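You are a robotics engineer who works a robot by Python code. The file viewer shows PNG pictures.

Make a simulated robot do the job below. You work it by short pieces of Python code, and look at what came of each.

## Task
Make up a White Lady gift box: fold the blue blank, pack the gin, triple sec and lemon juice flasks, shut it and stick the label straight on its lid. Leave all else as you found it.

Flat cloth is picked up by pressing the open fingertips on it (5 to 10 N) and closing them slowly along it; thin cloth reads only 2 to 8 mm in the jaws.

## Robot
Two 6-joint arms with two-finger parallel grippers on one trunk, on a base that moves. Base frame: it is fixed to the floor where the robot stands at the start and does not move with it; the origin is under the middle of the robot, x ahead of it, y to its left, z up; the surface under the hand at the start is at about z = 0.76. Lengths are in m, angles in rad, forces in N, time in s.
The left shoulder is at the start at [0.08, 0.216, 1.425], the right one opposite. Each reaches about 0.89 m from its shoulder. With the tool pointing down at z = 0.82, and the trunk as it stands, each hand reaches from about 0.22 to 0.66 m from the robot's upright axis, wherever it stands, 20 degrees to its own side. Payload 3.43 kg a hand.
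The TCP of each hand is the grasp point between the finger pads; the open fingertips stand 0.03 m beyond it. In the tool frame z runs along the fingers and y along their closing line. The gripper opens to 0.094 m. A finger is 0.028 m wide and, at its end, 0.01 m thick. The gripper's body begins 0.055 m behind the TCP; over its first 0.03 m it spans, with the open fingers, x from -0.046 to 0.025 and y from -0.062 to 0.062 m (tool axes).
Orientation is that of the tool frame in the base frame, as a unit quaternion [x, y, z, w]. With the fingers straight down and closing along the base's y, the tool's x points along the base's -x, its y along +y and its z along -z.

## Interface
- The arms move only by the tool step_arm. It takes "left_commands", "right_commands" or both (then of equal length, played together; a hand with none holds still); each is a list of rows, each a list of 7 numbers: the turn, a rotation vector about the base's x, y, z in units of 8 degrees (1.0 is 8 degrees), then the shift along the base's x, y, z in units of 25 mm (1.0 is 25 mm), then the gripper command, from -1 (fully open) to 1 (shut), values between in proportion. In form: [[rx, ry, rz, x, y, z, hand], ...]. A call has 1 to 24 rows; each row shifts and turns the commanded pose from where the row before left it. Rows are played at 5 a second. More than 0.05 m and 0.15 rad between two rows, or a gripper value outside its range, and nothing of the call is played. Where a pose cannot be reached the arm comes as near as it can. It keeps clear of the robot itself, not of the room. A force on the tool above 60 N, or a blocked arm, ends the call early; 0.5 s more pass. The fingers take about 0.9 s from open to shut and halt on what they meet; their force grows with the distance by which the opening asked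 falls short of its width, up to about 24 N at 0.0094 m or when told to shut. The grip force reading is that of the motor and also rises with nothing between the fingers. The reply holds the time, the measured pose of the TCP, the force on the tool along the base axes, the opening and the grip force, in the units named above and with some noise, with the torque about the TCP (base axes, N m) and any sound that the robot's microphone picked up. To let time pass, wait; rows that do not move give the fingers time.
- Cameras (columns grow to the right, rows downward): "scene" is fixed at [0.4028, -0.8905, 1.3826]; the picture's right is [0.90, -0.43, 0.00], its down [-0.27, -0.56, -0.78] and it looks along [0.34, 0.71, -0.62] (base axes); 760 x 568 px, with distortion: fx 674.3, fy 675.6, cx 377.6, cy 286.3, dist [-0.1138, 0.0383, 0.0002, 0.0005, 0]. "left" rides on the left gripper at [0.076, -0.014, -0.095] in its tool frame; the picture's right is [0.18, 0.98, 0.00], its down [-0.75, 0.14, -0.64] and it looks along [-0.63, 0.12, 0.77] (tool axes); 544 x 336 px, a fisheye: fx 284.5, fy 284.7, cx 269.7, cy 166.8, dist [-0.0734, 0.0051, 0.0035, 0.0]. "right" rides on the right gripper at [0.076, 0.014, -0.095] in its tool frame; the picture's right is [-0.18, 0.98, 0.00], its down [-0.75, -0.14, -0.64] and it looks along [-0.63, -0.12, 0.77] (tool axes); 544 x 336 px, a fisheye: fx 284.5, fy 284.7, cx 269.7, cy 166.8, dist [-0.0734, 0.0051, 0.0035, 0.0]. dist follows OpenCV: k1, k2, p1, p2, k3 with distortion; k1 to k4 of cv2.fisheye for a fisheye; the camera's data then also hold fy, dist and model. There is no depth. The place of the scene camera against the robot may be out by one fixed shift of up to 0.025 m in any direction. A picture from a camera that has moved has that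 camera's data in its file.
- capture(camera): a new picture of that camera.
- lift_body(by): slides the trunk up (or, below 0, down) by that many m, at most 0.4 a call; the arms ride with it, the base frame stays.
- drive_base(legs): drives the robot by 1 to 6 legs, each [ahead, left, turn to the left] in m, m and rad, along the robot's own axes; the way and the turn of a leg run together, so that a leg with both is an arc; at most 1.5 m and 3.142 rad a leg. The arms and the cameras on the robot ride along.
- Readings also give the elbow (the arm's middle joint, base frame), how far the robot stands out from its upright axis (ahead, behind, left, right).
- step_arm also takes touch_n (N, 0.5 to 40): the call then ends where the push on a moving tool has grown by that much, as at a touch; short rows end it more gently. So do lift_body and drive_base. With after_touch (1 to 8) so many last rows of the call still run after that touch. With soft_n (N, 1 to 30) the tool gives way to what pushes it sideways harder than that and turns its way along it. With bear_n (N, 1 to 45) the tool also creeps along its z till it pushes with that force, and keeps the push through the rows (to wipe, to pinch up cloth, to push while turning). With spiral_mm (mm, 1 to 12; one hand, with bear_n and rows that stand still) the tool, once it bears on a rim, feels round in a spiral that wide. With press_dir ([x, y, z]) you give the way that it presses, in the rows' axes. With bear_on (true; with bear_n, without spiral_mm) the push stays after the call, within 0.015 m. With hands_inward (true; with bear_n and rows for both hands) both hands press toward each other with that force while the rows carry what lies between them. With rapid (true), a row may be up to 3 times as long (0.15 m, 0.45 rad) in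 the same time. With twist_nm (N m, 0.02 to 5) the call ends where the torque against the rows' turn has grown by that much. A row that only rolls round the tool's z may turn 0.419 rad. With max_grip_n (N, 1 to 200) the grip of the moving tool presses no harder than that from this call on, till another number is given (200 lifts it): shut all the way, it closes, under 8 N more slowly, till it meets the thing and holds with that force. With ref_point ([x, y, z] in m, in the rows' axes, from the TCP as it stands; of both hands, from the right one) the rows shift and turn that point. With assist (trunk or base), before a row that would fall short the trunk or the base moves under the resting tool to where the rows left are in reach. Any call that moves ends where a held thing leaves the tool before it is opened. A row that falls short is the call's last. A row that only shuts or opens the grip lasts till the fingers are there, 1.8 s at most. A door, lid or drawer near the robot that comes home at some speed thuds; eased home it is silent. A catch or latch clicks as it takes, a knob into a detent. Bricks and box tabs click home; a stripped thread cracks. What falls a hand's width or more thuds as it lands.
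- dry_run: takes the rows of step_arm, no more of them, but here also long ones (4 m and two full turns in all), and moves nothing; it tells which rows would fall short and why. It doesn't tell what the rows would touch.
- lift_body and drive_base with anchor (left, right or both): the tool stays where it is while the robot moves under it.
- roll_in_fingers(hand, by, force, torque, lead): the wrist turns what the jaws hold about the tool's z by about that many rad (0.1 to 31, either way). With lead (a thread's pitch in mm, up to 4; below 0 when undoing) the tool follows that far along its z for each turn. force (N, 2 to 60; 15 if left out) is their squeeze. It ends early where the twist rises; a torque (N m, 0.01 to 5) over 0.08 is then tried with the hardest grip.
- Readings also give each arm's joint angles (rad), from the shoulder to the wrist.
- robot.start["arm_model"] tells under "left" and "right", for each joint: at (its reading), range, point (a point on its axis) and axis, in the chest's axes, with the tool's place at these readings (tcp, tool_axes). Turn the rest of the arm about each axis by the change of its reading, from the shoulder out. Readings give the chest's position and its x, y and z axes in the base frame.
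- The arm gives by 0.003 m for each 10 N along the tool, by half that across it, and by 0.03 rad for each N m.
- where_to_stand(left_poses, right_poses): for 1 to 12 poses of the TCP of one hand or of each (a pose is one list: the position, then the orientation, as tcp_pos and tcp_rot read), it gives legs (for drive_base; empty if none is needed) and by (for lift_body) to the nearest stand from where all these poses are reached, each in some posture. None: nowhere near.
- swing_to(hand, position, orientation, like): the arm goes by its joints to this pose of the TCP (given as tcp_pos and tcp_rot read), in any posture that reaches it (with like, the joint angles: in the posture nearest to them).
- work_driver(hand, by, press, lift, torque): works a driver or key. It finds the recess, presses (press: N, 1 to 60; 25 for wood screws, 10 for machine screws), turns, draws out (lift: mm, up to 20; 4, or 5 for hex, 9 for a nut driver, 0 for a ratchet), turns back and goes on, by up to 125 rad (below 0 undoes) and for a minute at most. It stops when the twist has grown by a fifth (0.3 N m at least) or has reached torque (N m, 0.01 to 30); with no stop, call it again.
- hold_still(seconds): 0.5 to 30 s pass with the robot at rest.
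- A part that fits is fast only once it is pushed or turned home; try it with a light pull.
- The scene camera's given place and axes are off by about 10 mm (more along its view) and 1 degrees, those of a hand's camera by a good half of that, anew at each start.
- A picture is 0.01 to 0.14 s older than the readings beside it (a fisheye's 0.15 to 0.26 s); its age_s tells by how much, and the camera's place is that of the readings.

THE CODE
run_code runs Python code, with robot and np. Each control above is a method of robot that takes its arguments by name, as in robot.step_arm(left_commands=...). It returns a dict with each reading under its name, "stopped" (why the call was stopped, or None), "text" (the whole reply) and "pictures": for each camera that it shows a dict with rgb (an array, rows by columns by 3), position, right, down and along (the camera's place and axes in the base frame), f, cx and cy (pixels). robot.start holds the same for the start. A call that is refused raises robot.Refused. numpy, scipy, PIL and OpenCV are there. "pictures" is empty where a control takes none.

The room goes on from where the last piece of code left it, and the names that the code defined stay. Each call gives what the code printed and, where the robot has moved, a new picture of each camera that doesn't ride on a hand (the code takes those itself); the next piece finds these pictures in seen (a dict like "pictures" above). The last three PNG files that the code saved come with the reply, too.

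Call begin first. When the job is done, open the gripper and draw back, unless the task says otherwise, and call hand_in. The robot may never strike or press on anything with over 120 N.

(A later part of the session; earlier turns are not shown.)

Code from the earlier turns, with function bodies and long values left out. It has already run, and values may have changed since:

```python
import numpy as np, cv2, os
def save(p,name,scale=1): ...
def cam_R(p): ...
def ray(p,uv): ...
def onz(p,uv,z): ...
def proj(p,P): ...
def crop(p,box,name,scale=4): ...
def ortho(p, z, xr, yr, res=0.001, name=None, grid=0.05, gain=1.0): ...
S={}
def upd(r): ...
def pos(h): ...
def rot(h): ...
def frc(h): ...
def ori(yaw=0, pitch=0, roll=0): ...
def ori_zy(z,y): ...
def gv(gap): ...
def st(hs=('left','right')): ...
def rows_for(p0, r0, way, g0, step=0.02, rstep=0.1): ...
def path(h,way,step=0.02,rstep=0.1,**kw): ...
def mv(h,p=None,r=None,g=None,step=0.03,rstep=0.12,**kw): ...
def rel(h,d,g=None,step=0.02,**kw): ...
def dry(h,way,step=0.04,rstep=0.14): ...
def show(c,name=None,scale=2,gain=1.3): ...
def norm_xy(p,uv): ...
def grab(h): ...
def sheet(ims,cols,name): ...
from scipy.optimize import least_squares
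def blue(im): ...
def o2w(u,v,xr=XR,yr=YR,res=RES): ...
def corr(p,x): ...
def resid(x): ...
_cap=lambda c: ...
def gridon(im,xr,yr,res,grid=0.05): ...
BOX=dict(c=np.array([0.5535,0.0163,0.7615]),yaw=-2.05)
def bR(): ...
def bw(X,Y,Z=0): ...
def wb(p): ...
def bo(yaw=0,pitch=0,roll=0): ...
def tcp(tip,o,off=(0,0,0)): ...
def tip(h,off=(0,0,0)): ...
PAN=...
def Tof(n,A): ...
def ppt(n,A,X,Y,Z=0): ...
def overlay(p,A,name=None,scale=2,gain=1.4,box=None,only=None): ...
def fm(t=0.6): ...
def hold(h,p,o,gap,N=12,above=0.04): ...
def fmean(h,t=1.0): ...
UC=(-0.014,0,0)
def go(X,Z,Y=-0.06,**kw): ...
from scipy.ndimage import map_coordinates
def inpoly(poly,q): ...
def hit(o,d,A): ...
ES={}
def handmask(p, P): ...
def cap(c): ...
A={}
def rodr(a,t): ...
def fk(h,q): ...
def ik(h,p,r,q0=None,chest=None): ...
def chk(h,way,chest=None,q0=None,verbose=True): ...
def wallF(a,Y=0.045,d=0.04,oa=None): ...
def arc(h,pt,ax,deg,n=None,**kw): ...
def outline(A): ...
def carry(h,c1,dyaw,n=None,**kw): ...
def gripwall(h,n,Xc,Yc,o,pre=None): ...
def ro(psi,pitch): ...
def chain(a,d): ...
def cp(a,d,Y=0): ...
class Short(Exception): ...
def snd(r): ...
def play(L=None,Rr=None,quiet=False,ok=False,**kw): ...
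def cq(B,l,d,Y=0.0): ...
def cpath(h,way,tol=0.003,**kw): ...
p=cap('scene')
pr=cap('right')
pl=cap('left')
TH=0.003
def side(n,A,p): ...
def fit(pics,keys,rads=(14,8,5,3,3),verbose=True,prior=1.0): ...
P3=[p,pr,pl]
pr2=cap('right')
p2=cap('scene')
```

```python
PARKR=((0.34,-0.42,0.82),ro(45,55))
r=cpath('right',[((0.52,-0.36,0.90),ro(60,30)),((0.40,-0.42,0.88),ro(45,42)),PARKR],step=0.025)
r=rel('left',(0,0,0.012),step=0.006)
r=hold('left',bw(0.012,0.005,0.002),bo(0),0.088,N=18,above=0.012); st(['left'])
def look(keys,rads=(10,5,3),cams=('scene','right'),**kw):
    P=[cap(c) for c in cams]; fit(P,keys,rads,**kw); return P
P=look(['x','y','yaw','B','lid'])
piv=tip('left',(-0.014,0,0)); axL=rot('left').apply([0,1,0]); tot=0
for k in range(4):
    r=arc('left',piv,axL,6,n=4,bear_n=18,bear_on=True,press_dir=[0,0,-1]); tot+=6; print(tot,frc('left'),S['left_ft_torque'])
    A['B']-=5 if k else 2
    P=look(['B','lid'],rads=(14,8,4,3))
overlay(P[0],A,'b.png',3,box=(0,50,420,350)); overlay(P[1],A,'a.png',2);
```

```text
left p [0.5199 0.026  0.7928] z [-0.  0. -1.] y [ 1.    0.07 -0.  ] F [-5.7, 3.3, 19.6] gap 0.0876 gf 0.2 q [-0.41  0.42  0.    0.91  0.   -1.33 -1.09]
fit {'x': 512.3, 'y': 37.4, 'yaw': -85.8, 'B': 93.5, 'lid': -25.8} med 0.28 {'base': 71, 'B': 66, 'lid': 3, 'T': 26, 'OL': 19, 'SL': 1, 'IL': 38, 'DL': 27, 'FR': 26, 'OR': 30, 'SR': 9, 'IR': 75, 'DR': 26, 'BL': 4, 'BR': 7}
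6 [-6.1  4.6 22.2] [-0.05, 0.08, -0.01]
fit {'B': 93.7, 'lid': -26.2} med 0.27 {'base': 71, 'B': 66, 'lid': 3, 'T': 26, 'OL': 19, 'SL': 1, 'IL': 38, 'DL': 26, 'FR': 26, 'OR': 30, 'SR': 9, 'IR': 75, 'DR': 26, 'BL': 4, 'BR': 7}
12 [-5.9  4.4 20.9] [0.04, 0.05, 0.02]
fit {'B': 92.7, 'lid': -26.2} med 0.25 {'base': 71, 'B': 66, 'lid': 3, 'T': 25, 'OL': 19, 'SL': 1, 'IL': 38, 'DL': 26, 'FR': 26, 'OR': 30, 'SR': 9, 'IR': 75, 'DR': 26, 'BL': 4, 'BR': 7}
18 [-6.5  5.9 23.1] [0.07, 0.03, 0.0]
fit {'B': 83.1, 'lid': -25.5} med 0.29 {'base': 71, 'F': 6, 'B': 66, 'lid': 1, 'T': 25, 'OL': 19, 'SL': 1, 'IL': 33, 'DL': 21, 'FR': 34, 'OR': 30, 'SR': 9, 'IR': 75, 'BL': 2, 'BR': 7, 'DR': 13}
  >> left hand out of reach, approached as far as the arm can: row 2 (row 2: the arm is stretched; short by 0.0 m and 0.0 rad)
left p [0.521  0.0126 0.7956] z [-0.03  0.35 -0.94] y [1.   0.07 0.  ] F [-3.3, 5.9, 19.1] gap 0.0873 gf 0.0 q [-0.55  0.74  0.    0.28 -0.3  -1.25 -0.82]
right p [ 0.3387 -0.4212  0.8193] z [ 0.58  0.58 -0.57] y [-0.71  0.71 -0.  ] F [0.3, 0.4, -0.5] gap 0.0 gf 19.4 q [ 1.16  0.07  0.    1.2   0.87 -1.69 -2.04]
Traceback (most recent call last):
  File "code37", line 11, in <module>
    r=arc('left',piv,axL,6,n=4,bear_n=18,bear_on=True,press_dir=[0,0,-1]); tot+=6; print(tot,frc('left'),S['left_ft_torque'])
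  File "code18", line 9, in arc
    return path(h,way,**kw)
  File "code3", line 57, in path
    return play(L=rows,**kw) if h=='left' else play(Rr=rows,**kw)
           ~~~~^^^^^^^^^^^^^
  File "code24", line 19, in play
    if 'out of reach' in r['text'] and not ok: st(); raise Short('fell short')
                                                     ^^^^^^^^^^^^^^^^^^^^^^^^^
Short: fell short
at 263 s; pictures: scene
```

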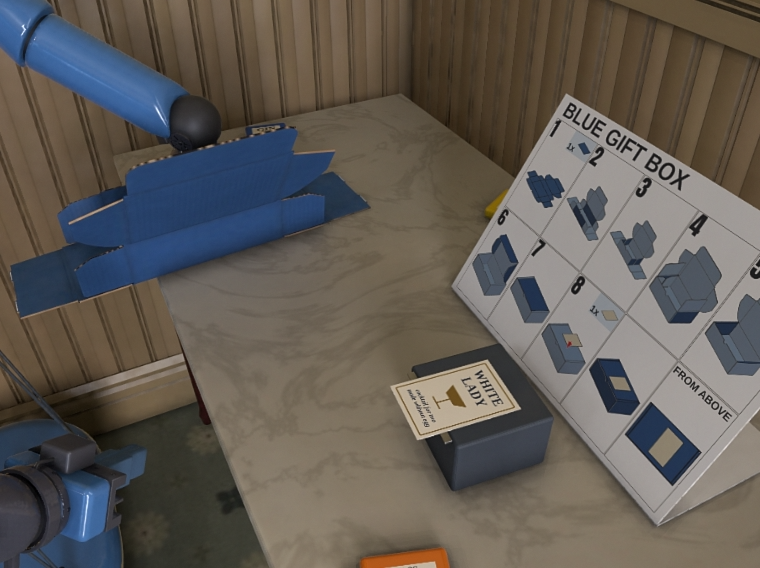

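```python
r=arc('left',piv,axL,-20,n=8,bear_n=14,press_dir=[0,0,-1],ok=True)
r=rel('left',(0,0,0.02),step=0.007)
r=upd(robot.lift_body(by=-0.08,anchor='both')); snd(r); st(); print(S['chest position'])
A.update(B=94,lid=-26); P=look(['x','y','yaw','B','lid'])
r=hold('left',bw(0.022,0.005,0.002),bo(0),0.088,N=18,above=0.012); st(['left'])
piv=tip('left',(-0.014,0,0)); axL=rot('left').apply([0,1,0]); tot=0
for da,dB in [(10,6),(6,9),(5,8),(3,4)]:
    r=arc('left',piv,axL,da,n=4,bear_n=18,bear_on=True,press_dir=[0,0,-1]); tot+=da; print(tot,frc('left'),S['left_ft_torque'])
    A['B']-=dB
    P=look(['B','lid'],rads=(14,8,4,3))
    if A['B']<65: break
overlay(P[0],A,'b.png',3,box=(0,50,420,350)); overlay(P[1],A,'a.png',2);
```

```text
>> left hand out of reach, approached as far as the arm can: row 1 (row 1: joint 3 at its end (1 is at the shoulder); short by 0.001 m and 0.017 rad)
left p [0.5184 0.0171 0.8102] z [-0.03  0.32 -0.95] y [ 1.    0.07 -0.01] F [-1.4, -0.6, -0.6] gap 0.0874 gf 0.0 q [-0.54  0.48  0.    1.1  -0.27 -1.77 -0.99]
right p [ 0.3398 -0.4213  0.8186] z [ 0.58  0.58 -0.57] y [-0.71  0.71  0.  ] F [0.2, -0.7, 0.0] gap 0.0 gf 18.7 q [ 1.16  0.    0.    1.54  0.92 -1.86 -1.82]
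[0.0004, -0.001, 1.3453]
fit {'x': 512.7, 'y': 37.4, 'yaw': -85.7, 'B': 81.5, 'lid': -8.1} med 0.32 {'base': 71, 'B': 66, 'T': 1, 'BL': 4, 'OL': 19, 'SL': 1, 'IL': 30, 'DL': 7, 'FR': 27, 'OR': 30, 'SR': 9, 'IR': 76, 'DR': 13, 'F': 1, 'BR': 7}
left p [0.52   0.0155 0.7918] z [ 0. -0. -1.] y [ 1.    0.08 -0.  ] F [-2.8, 3.4, 20.2] gap 0.0871 gf 0.0 q [-0.42  0.37  0.    1.24  0.   -1.61 -1.07]
10 [-1.2  5.7 20. ] [0.0, 0.08, -0.06]
fit {'B': 80.4, 'lid': -25.9} med 0.35 {'base': 71, 'F': 8, 'B': 66, 'T': 24, 'BL': 6, 'OL': 20, 'SL': 1, 'IL': 31, 'DL': 19, 'FR': 33, 'OR': 30, 'SR': 9, 'IR': 76, 'BR': 6, 'DR': 12}
16 [-4.   7.3 20.8] [0.1, 0.09, -0.03]
fit {'B': 84.1, 'lid': -40.2} med 0.42 {'base': 71, 'F': 7, 'B': 66, 'T': 3, 'OL': 20, 'SL': 1, 'IL': 29, 'DL': 4, 'FR': 33, 'OR': 30, 'SR': 9, 'IR': 76, 'BL': 4, 'BR': 7, 'DR': 13}
21 [-3.6  5.3 19.6] [0.05, 0.14, -0.04]
fit {'B': 74.4, 'lid': -26.7} med 0.42 {'base': 71, 'F': 16, 'B': 66, 'T': 12, 'FL': 6, 'BL': 9, 'OL': 20, 'SL': 1, 'IL': 28, 'DL': 14, 'FR': 33, 'OR': 30, 'SR': 9, 'IR': 76, 'BR': 6, 'DR': 13}
24 [-1.5  2.4 16.1] [-0.34, 0.21, -0.07]
fit {'B': 70.7, 'lid': -28.3} med 0.58 {'base': 71, 'F': 22, 'B': 66, 'T': 10, 'FL': 10, 'BL': 11, 'OL': 20, 'SL': 1, 'IL': 31, 'DL': 4, 'FR': 33, 'OR': 29, 'SR': 9, 'IR': 76, 'BR': 5, 'DR': 15}
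at 274 s; pictures: scene, b.png, a.png
```

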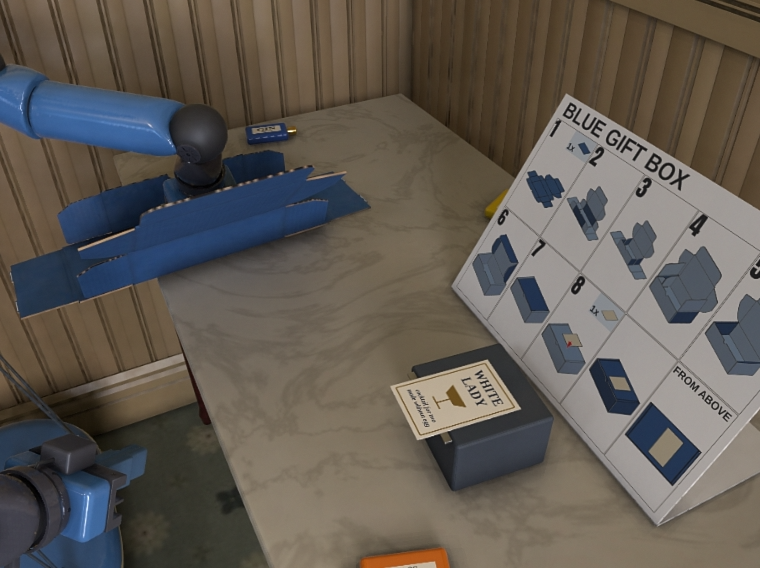

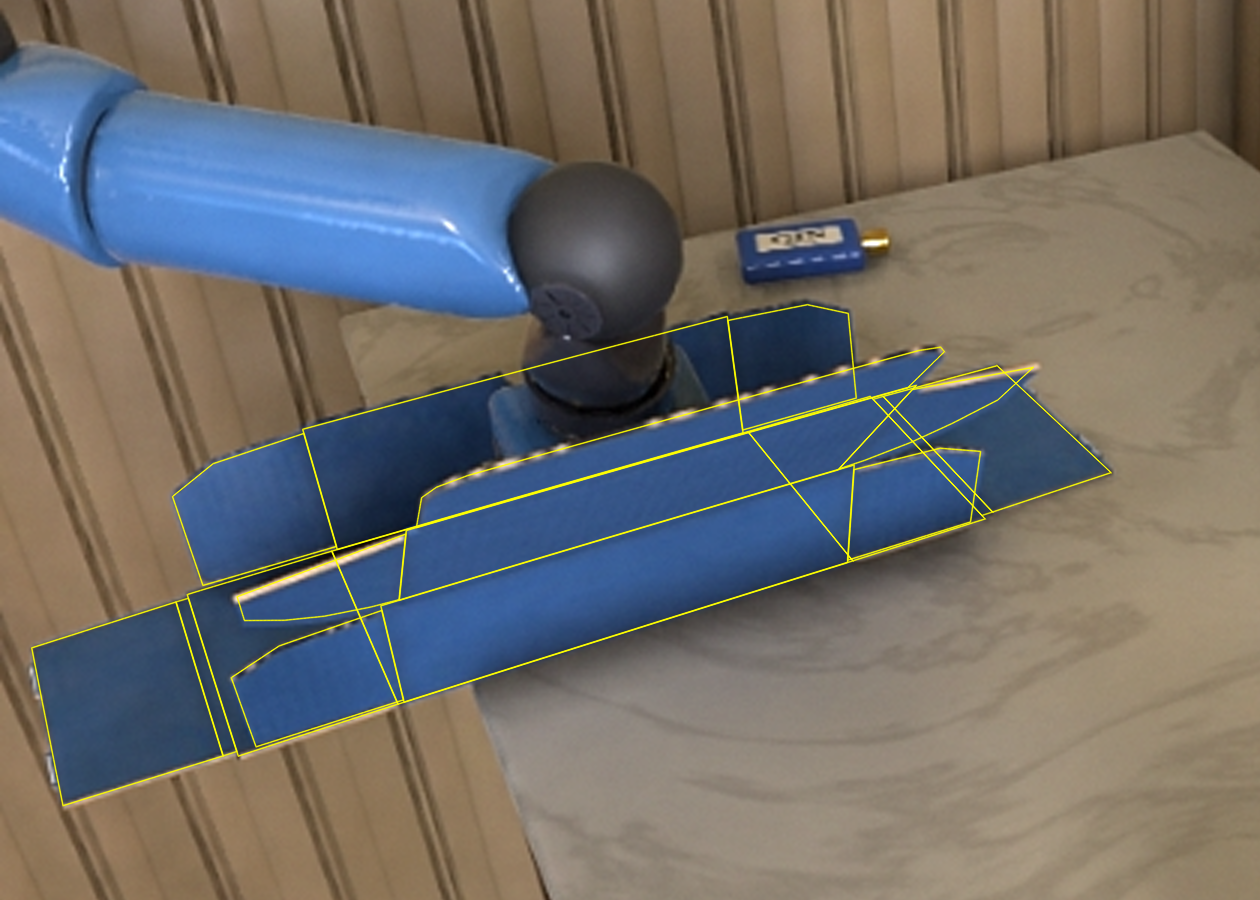

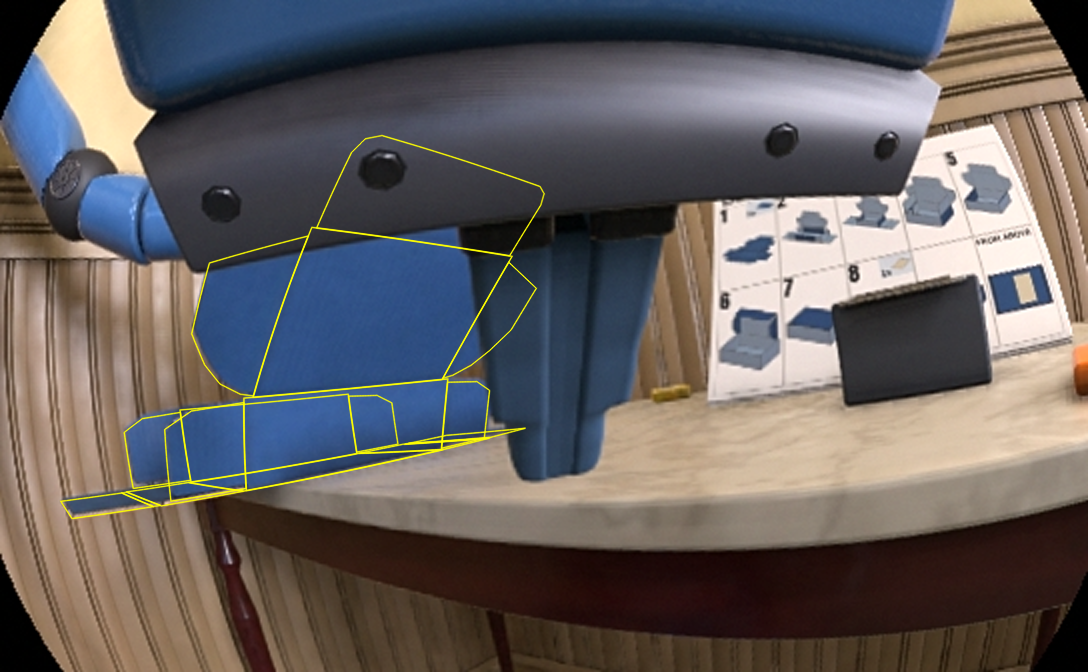

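```python
def lean(da,N=18): return arc('left',piv,axL,da,n=max(3,int(abs(da)/2)),bear_n=N,bear_on=True,press_dir=[0,0,-1])
r=lean(-24); upd(robot.hold_still(seconds=1)); A.update(B=92,lid=-27)
P=look(['x','y','yaw','B','lid'],rads=(8,5,3,3)); st(['left']); print(np.round(wb(tip('left')),4))
overlay(P[0],A,'b.png',3,box=(0,50,420,350)); overlay(P[1],A,'a.png',2);
```

```text
fit {'x': 513.0, 'y': 37.2, 'yaw': -85.5, 'B': 80.2, 'lid': -17.2} med 0.35 {'base': 71, 'B': 66, 'lid': 1, 'T': 4, 'BL': 5, 'OL': 20, 'SL': 1, 'IL': 28, 'DL': 5, 'FR': 32, 'OR': 30, 'SR': 9, 'IR': 77, 'DR': 18, 'F': 1, 'BR': 7}
left p [0.5206 0.0131 0.7925] z [ 0.   -0.01 -1.  ] y [1.   0.07 0.  ] F [0.3, -4.8, 18.0] gap 0.0876 gf 0.1 q [-0.43  0.37  0.    1.24  0.01 -1.61 -1.07]
[0.0248 0.0057 0.002 ]
at 278 s; pictures: scene, b.png, a.png
```

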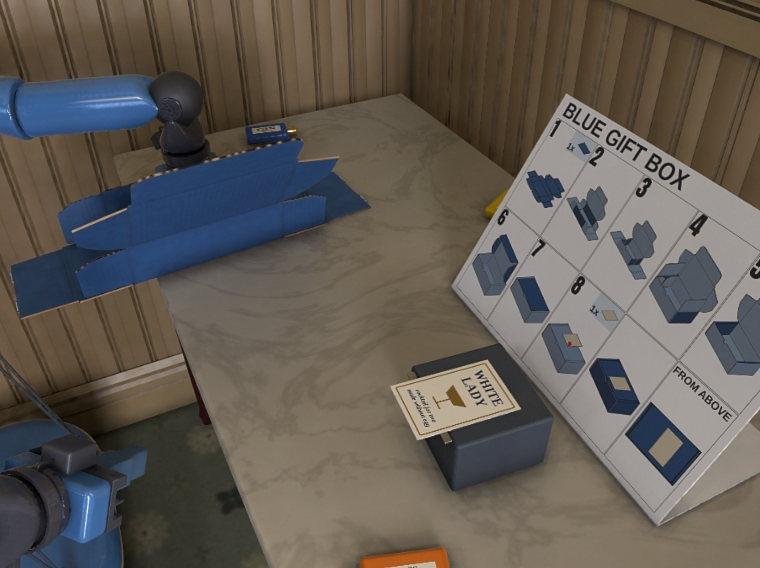

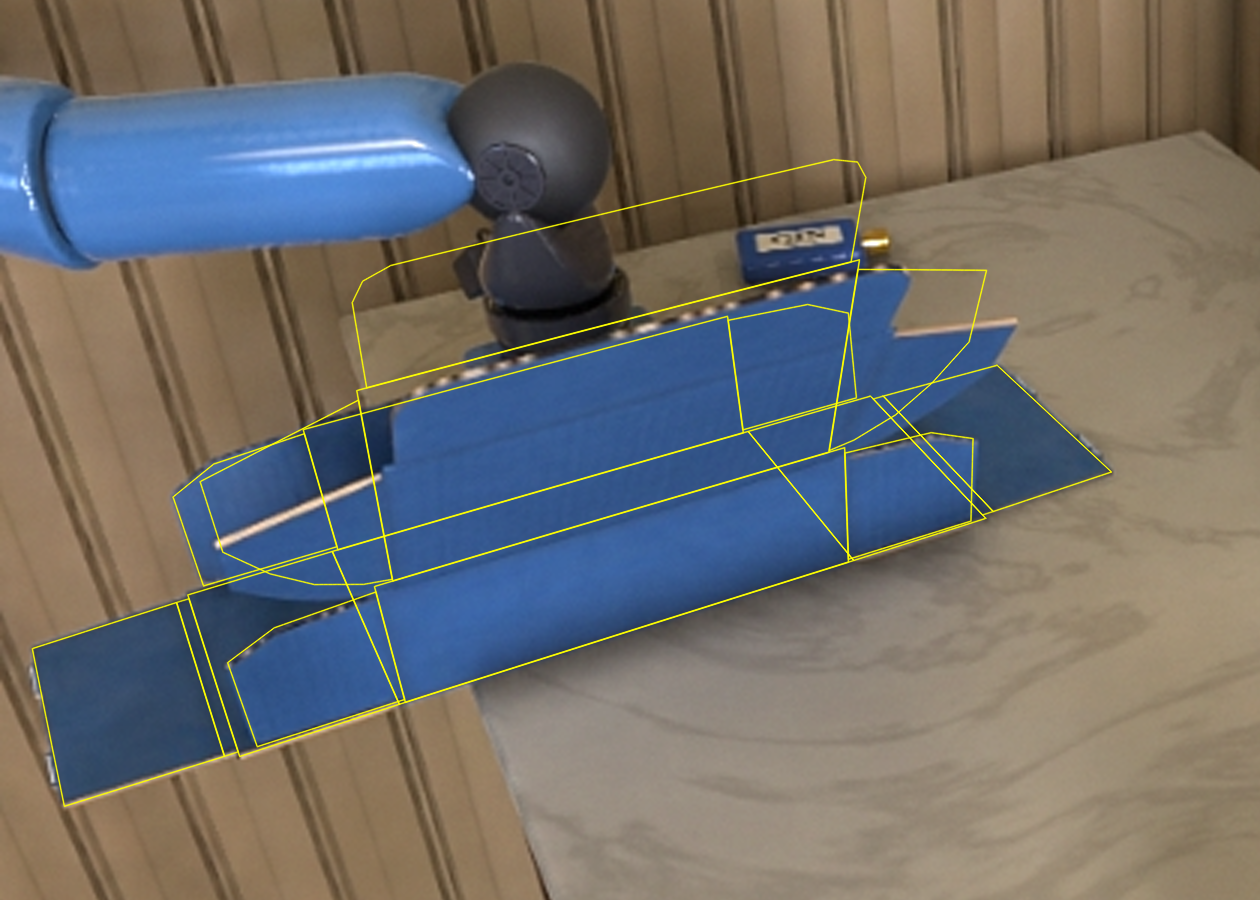

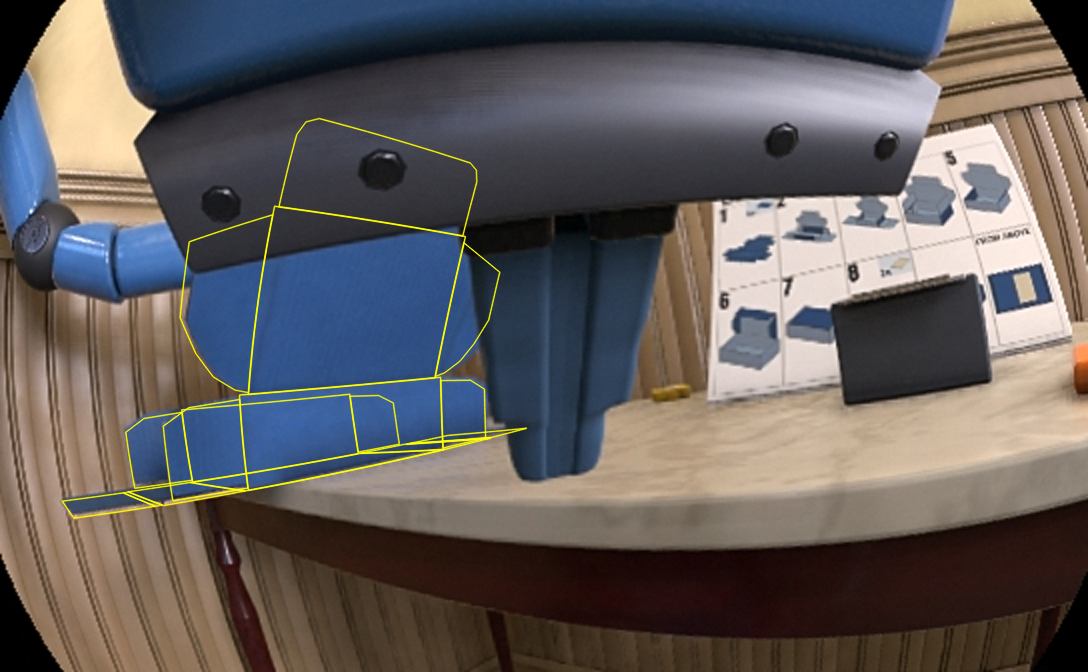

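```python
r=rel('left',(0,0,0.012),step=0.006)
r=hold('left',bw(-0.045,0.01,0.002),bo(0),0.088,N=22,above=0.012)
A.update(B=80,lid=-29); P=look(['x','y','yaw','B','lid'],rads=(14,8,5,3))
o2=ro(88,55)
r=cpath('right',[((0.42,-0.42,0.87),ro(60,50)),((0.50,-0.32,0.85),o2),(tcp(bw(0.15,0,0.066),o2,UC),o2)],step=0.02)
def pushB(Bm):
    Bs=list(np.linspace(82,Bm,6))
    r=cpath('right',[(tcp(cq(B,0,0.068),o2,UC),o2) for B in Bs],step=0.006); print('F',frc('right'))
    A.update(B=Bm-2,lid=-28); P=look(['B','lid'],rads=(14,8,5,3))
    r=cpath('right',[(tcp(cq(B,0,0.068),o2,UC),o2) for B in Bs[::-1][1:]]+[(tcp(bw(0.13,0,0.066),o2,UC),o2)],step=0.008)
    A.update(B=Bm-35,lid=-28); P=look(['B','lid'],rads=(14,8,5,3)); return P
P=pushB(120)
overlay(P[0],A,'b.png',3,box=(0,50,420,350)); overlay(P[1],A,'a.png',2);
```

```text
fit {'x': 512.8, 'y': 38.0, 'yaw': -85.6, 'B': 77.4, 'lid': -26.7} med 0.32 {'base': 71, 'F': 10, 'B': 66, 'T': 19, 'BL': 5, 'OL': 18, 'SL': 1, 'IL': 29, 'DL': 16, 'FR': 33, 'OR': 30, 'SR': 9, 'IR': 76, 'BR': 5, 'DR': 11}
F [-1.  -1.8 -0.6]
fit {'B': 118.7, 'lid': -25.5} med 0.31 {'base': 34, 'B': 35, 'lid': 3, 'T': 16, 'FL': 3, 'OL': 24, 'SL': 3, 'IL': 51, 'DL': 32, 'FR': 1, 'OR': 11, 'SR': 1, 'IR': 22, 'DR': 29, 'BL': 14, 'BR': 7}
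fit {'B': 89.4, 'lid': -25.6} med 0.21 {'lid': 3, 'T': 27, 'OL': 18, 'SL': 2, 'IL': 51, 'DL': 29, 'FR': 5, 'OR': 19, 'SR': 2, 'IR': 22, 'DR': 22, 'base': 34, 'B': 33, 'BL': 15, 'BR': 14}
at 294 s; pictures: scene, b.png, a.png
```

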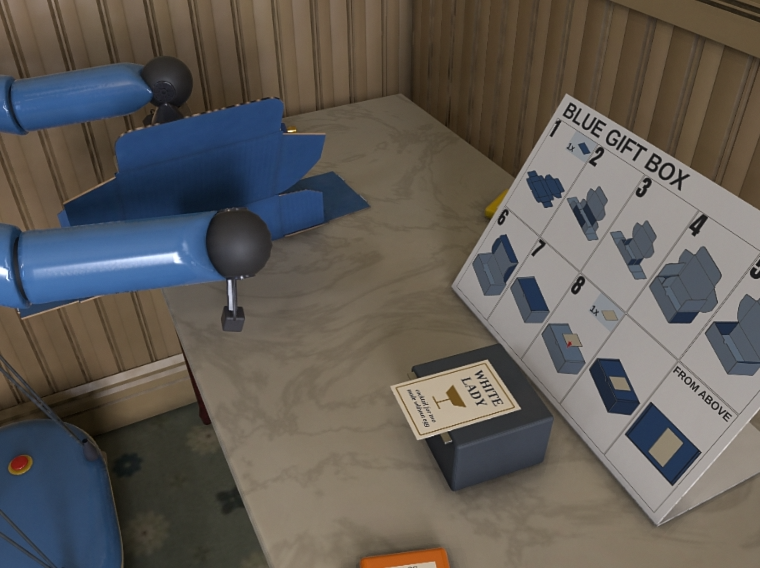

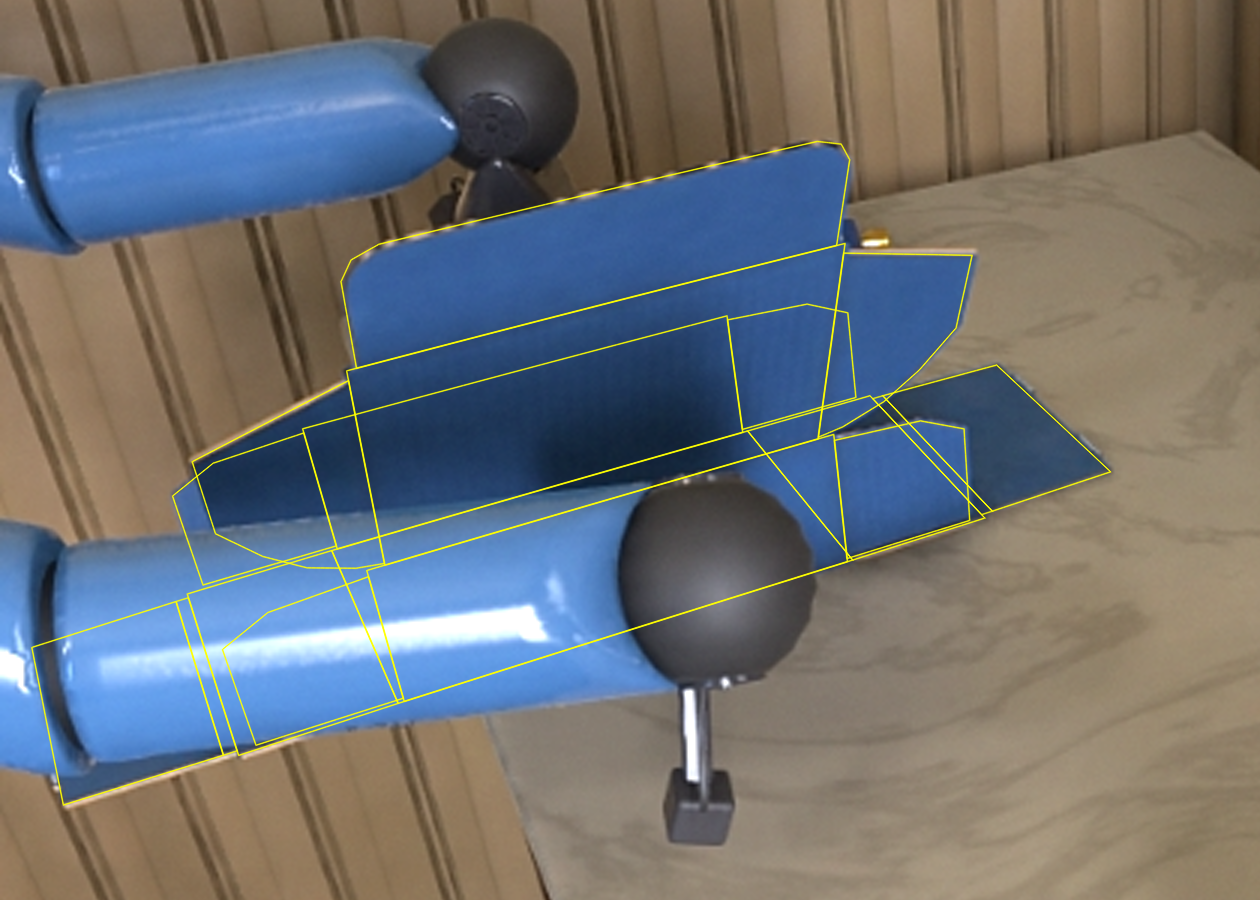

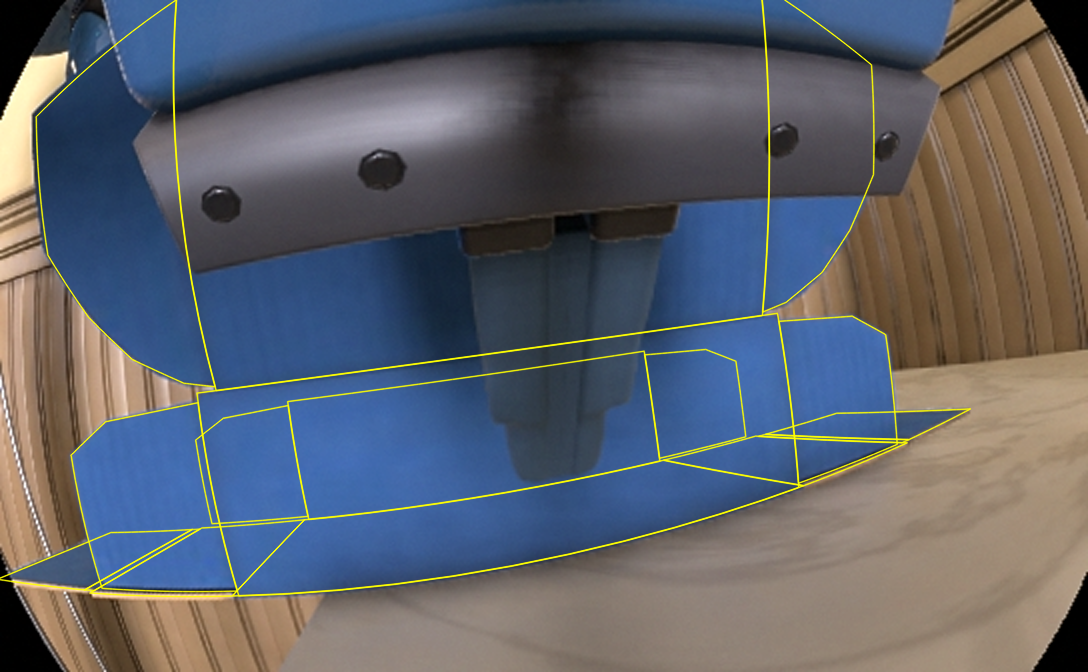

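```python
r=cpath('right',[((0.50,-0.32,0.85),o2),((0.42,-0.42,0.87),ro(60,50)),PARKR],step=0.02)
P=look(['x','y','yaw','B','lid','F'],rads=(5,3),cams=('scene','right','left'))
r=rel('left',(0,0,0.10),step=0.015)
def gripF(h,yaw,Y,d=0.042):
    o=bo(yaw,90-A['F'],0)
    r=cpath(h,[(tcp(ppt('F',A,-0.077-0.10,Y),o),o,gv(0.04))],step=0.02)
    r=cpath(h,[(tcp(ppt('F',A,-0.077-d,Y),o),o)],step=0.012)
    r=mv(h,g=1.0); st([h])
gripF('left',90,0.0)
r=carry('left',np.array([0.505,0.03,0]),0)
r=carry('left',np.array([0.505,0.03,0]),-BOX['yaw'])
r=carry('left',np.array([0.475,0.05,0]),0)
P=look(['x','y','yaw','B','lid','F'],rads=(12,8,5,3),cams=('scene','right','left'))
overlay(P[0],A,'b.png',3,box=(0,50,420,400));
```

```text
fit {'x': 513.4, 'y': 37.0, 'yaw': -85.4, 'B': 89.8, 'lid': -25.9, 'F': 91.4} med 0.33 {'base': 98, 'B': 66, 'lid': 3, 'T': 28, 'OL': 29, 'SL': 1, 'IL': 53, 'DL': 23, 'FR': 27, 'OR': 34, 'SR': 9, 'IR': 79, 'DR': 22, 'BL': 3, 'BR': 7, 'F': 28, 'FL': 9}
left p [0.5071 0.1121 0.8327] z [ 0.    0.03 -1.  ] y [-0.08  1.    0.03] F [0.2, -0.1, 0.5] gap 0.0069 gf 24.3 q [-0.25  0.24  0.    1.56 -0.03 -1.8   0.32]
fit {'x': 479.1, 'y': 48.4, 'yaw': -0.5, 'B': 88.1, 'lid': -28.1, 'F': 90.4} med 0.67 {'base': 59, 'F': 76, 'B': 2, 'lid': 6, 'T': 50, 'BL': 12, 'OL': 13, 'IL': 23, 'DL': 55, 'FR': 46, 'BR': 33, 'OR': 26, 'SR': 4, 'IR': 63, 'DR': 35, 'FL': 19, 'SL': 1}
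at 313 s; pictures: scene, b.png
```

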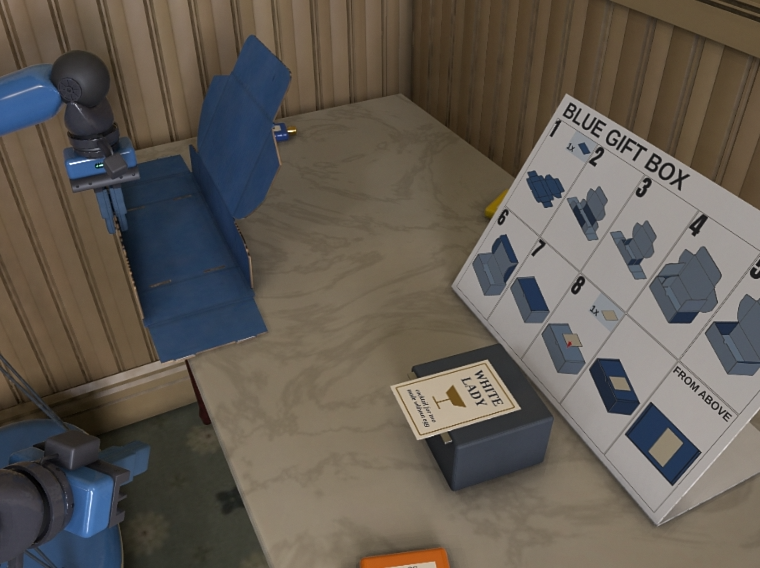

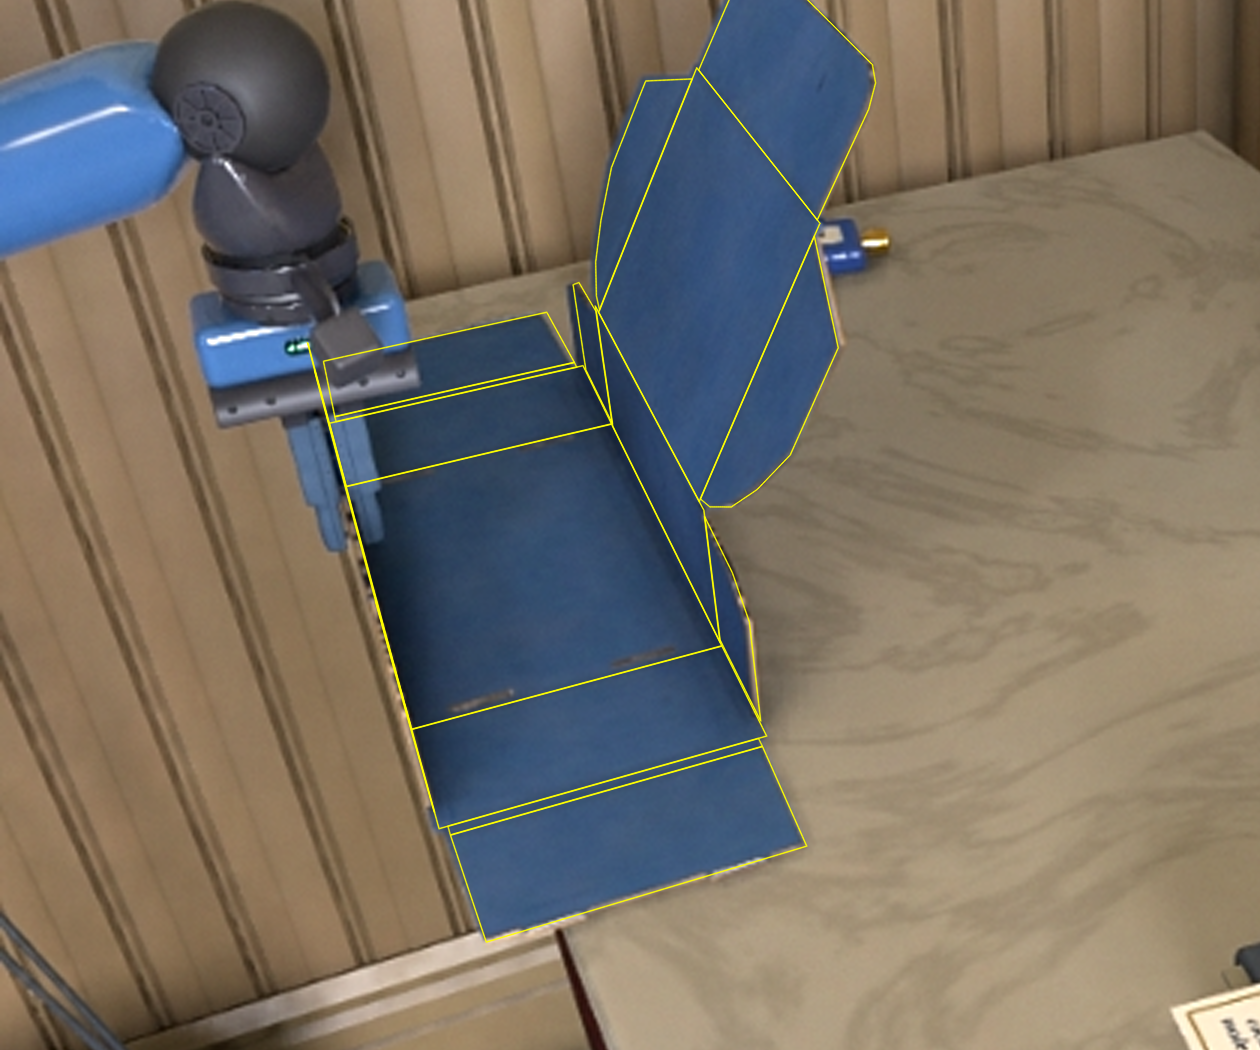

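```python
r=mv('left',g=gv(0.04)); r=rel('left',(0,0,0.06),step=0.015)
r=upd(robot.lift_body(by=0.08,anchor='right')); snd(r); st()
P=look(['x','y','z','yaw','B','lid','F'],rads=(8,5,3),cams=('scene','right'))
r=cpath('left',[(tcp(bw(-0.01,0.058,0.13),bo()),bo(),gv(0.075))],step=0.02)
r=hold('left',bw(0.003,0.058,0.002),bo(0),0.075,N=26,above=0.08); st(['left'])
P=look(['x','y','z','yaw','B','lid','F'],rads=(8,5,3),cams=('scene','right','left'))
overlay(P[0],A,'b.png',3,box=(0,50,420,400)); overlay(P[2],A,'a.png',2);
```

```text
>> left hand out of reach, approached as far as the arm can: row 4 (row 4: joint 5 at its end (1 is at the shoulder); short by 0.016 m and 0.0 rad)
left p [0.4003 0.0467 0.8769] z [-0.02  0.   -1.  ] y [-1.    0.    0.02] F [-0.1, -0.3, 0.2] gap 0.0396 gf 0.0 q [-0.48  0.06  0.    1.93  0.01 -2.01  2.06]
right p [ 0.3421 -0.4182  0.8194] z [ 0.58  0.58 -0.57] y [-0.7   0.71  0.  ] F [0.6, 0.8, -0.5] gap 0.0 gf 19.2 q [ 1.15 -0.    0.    1.55  0.92 -1.85 -1.81]
Traceback (most recent call last):
  File "code42", line 2, in <module>
    r=mv('left',g=gv(0.04)); r=rel('left',(0,0,0.06),step=0.015)
                               ~~~^^^^^^^^^^^^^^^^^^^^^^^^^^^^^^
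  File "code3", line 59, in rel
    def rel(h,d,g=None,step=0.02,**kw): return path(h,[(pos(h)+np.array(d),None,g)],step,**kw)
                                               ~~~~^^^^^^^^^^^^^^^^^^^^^^^^^^^^^^^^^^^^^^^^^^^
  File "code3", line 57, in path
    return play(L=rows,**kw) if h=='left' else play(Rr=rows,**kw)
           ~~~~^^^^^^^^^^^^^
  File "code24", line 19, in play
    if 'out of reach' in r['text'] and not ok: st(); raise Short('fell short')
                                                     ^^^^^^^^^^^^^^^^^^^^^^^^^
Short: fell short
at 315 s; pictures: scene
```

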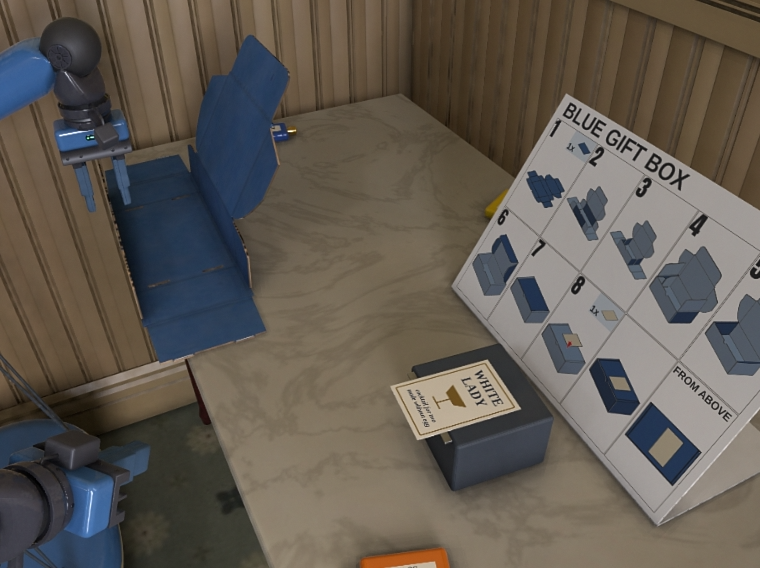

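```python
r=upd(robot.lift_body(by=0.08)); snd(r); st()
r=cpath('right',[PARKR])
P=look(['x','y','z','yaw','B','lid','F'],rads=(8,5,3),cams=('scene','right'))
r=cpath('left',[(tcp(bw(-0.01,0.058,0.13),bo()),bo(),gv(0.075))],step=0.02)
r=hold('left',bw(0.003,0.058,0.002),bo(0),0.075,N=26,above=0.08); st(['left'])
P=look(['x','y','z','yaw','B','lid','F'],rads=(8,5,3),cams=('scene','right','left'))
overlay(P[0],A,'b.png',3,box=(0,50,420,400)); overlay(P[2],A,'a.png',2);
```

```text
left p [0.3984 0.0463 0.9559] z [-0.02  0.   -1.  ] y [-1.   -0.    0.02] F [-0.1, 0.3, 0.7] gap 0.0396 gf 0.1 q [-0.48  0.06  0.    1.92  0.01 -2.01  2.06]
right p [ 0.3412 -0.4195  0.8982] z [ 0.58  0.58 -0.57] y [-0.7   0.71  0.  ] F [-0.2, 0.3, 0.5] gap 0.0 gf 18.3 q [ 1.15 -0.    0.    1.54  0.92 -1.85 -1.81]
fit {'x': 476.4, 'y': 46.5, 'z': 761.7, 'yaw': -0.3, 'B': 88.5, 'lid': -28.7, 'F': 90.6} med 0.26 {'base': 69, 'F': 152, 'B': 2, 'lid': 6, 'T': 50, 'FL': 49, 'BL': 15, 'OL': 25, 'SL': 2, 'IL': 44, 'DL': 55, 'FR': 45, 'BR': 34, 'OR': 26, 'SR': 4, 'IR': 63, 'DR': 35}
[0.467 0.105 0.923] q [-0.28  0.14  1.72  0.   -1.86  0.28] err 0.000 elbow [0.16 0.19 1.07] wrist [0.47 0.1  1.13]
Traceback (most recent call last):
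  File "code43", line 5, in <module>
    r=cpath('left',[(tcp(bw(-0.01,0.058,0.13),bo()),bo(),gv(0.075))],step=0.02)
  File "code30", line 8, in cpath
    chk(h,w2); raise Short('ik %.3f'%e)
               ^^^^^^^^^^^^^^^^^^^^^^^^
Short: ik 0.009
at 318 s; pictures: scene
```

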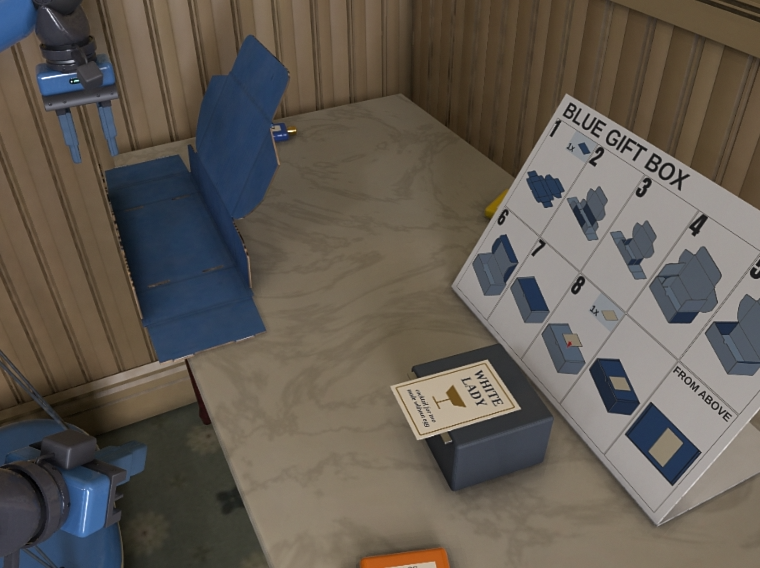

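```python
BOX['c'][2]=0.7607
r=rel('left',(0.01,0,-0.025))
r=cpath('left',[(tcp(bw(-0.01,0.058,0.13),bo()),bo(),gv(0.075))],step=0.02)
r=hold('left',bw(0.003,0.058,0.002),bo(0),0.075,N=26,above=0.08); st(['left'])
P=look(['x','y','yaw','B','lid','F'],rads=(8,5,3),cams=('scene','right','left'))
overlay(P[0],A,'b.png',3,box=(0,50,420,400)); overlay(P[2],A,'a.png',2);
```

```text
left p [0.4794 0.1049 0.7941] z [ 0. -0. -1.] y [0.01 1.   0.  ] F [-3.9, 2.5, 25.5] gap 0.0743 gf 0.1 q [-0.27  0.2   0.    1.23  0.   -1.43  0.26]
fit {'x': 478.3, 'y': 48.0, 'yaw': -0.2, 'B': 89.6, 'lid': -29.8, 'F': 90.8} med 0.35 {'base': 69, 'F': 107, 'B': 1, 'lid': 6, 'T': 48, 'FL': 47, 'BL': 11, 'OL': 24, 'SL': 2, 'IL': 28, 'DL': 39, 'FR': 24, 'BR': 33, 'OR': 26, 'SR': 4, 'IR': 60, 'DR': 33}
at 326 s; pictures: scene, b.png, a.png
```

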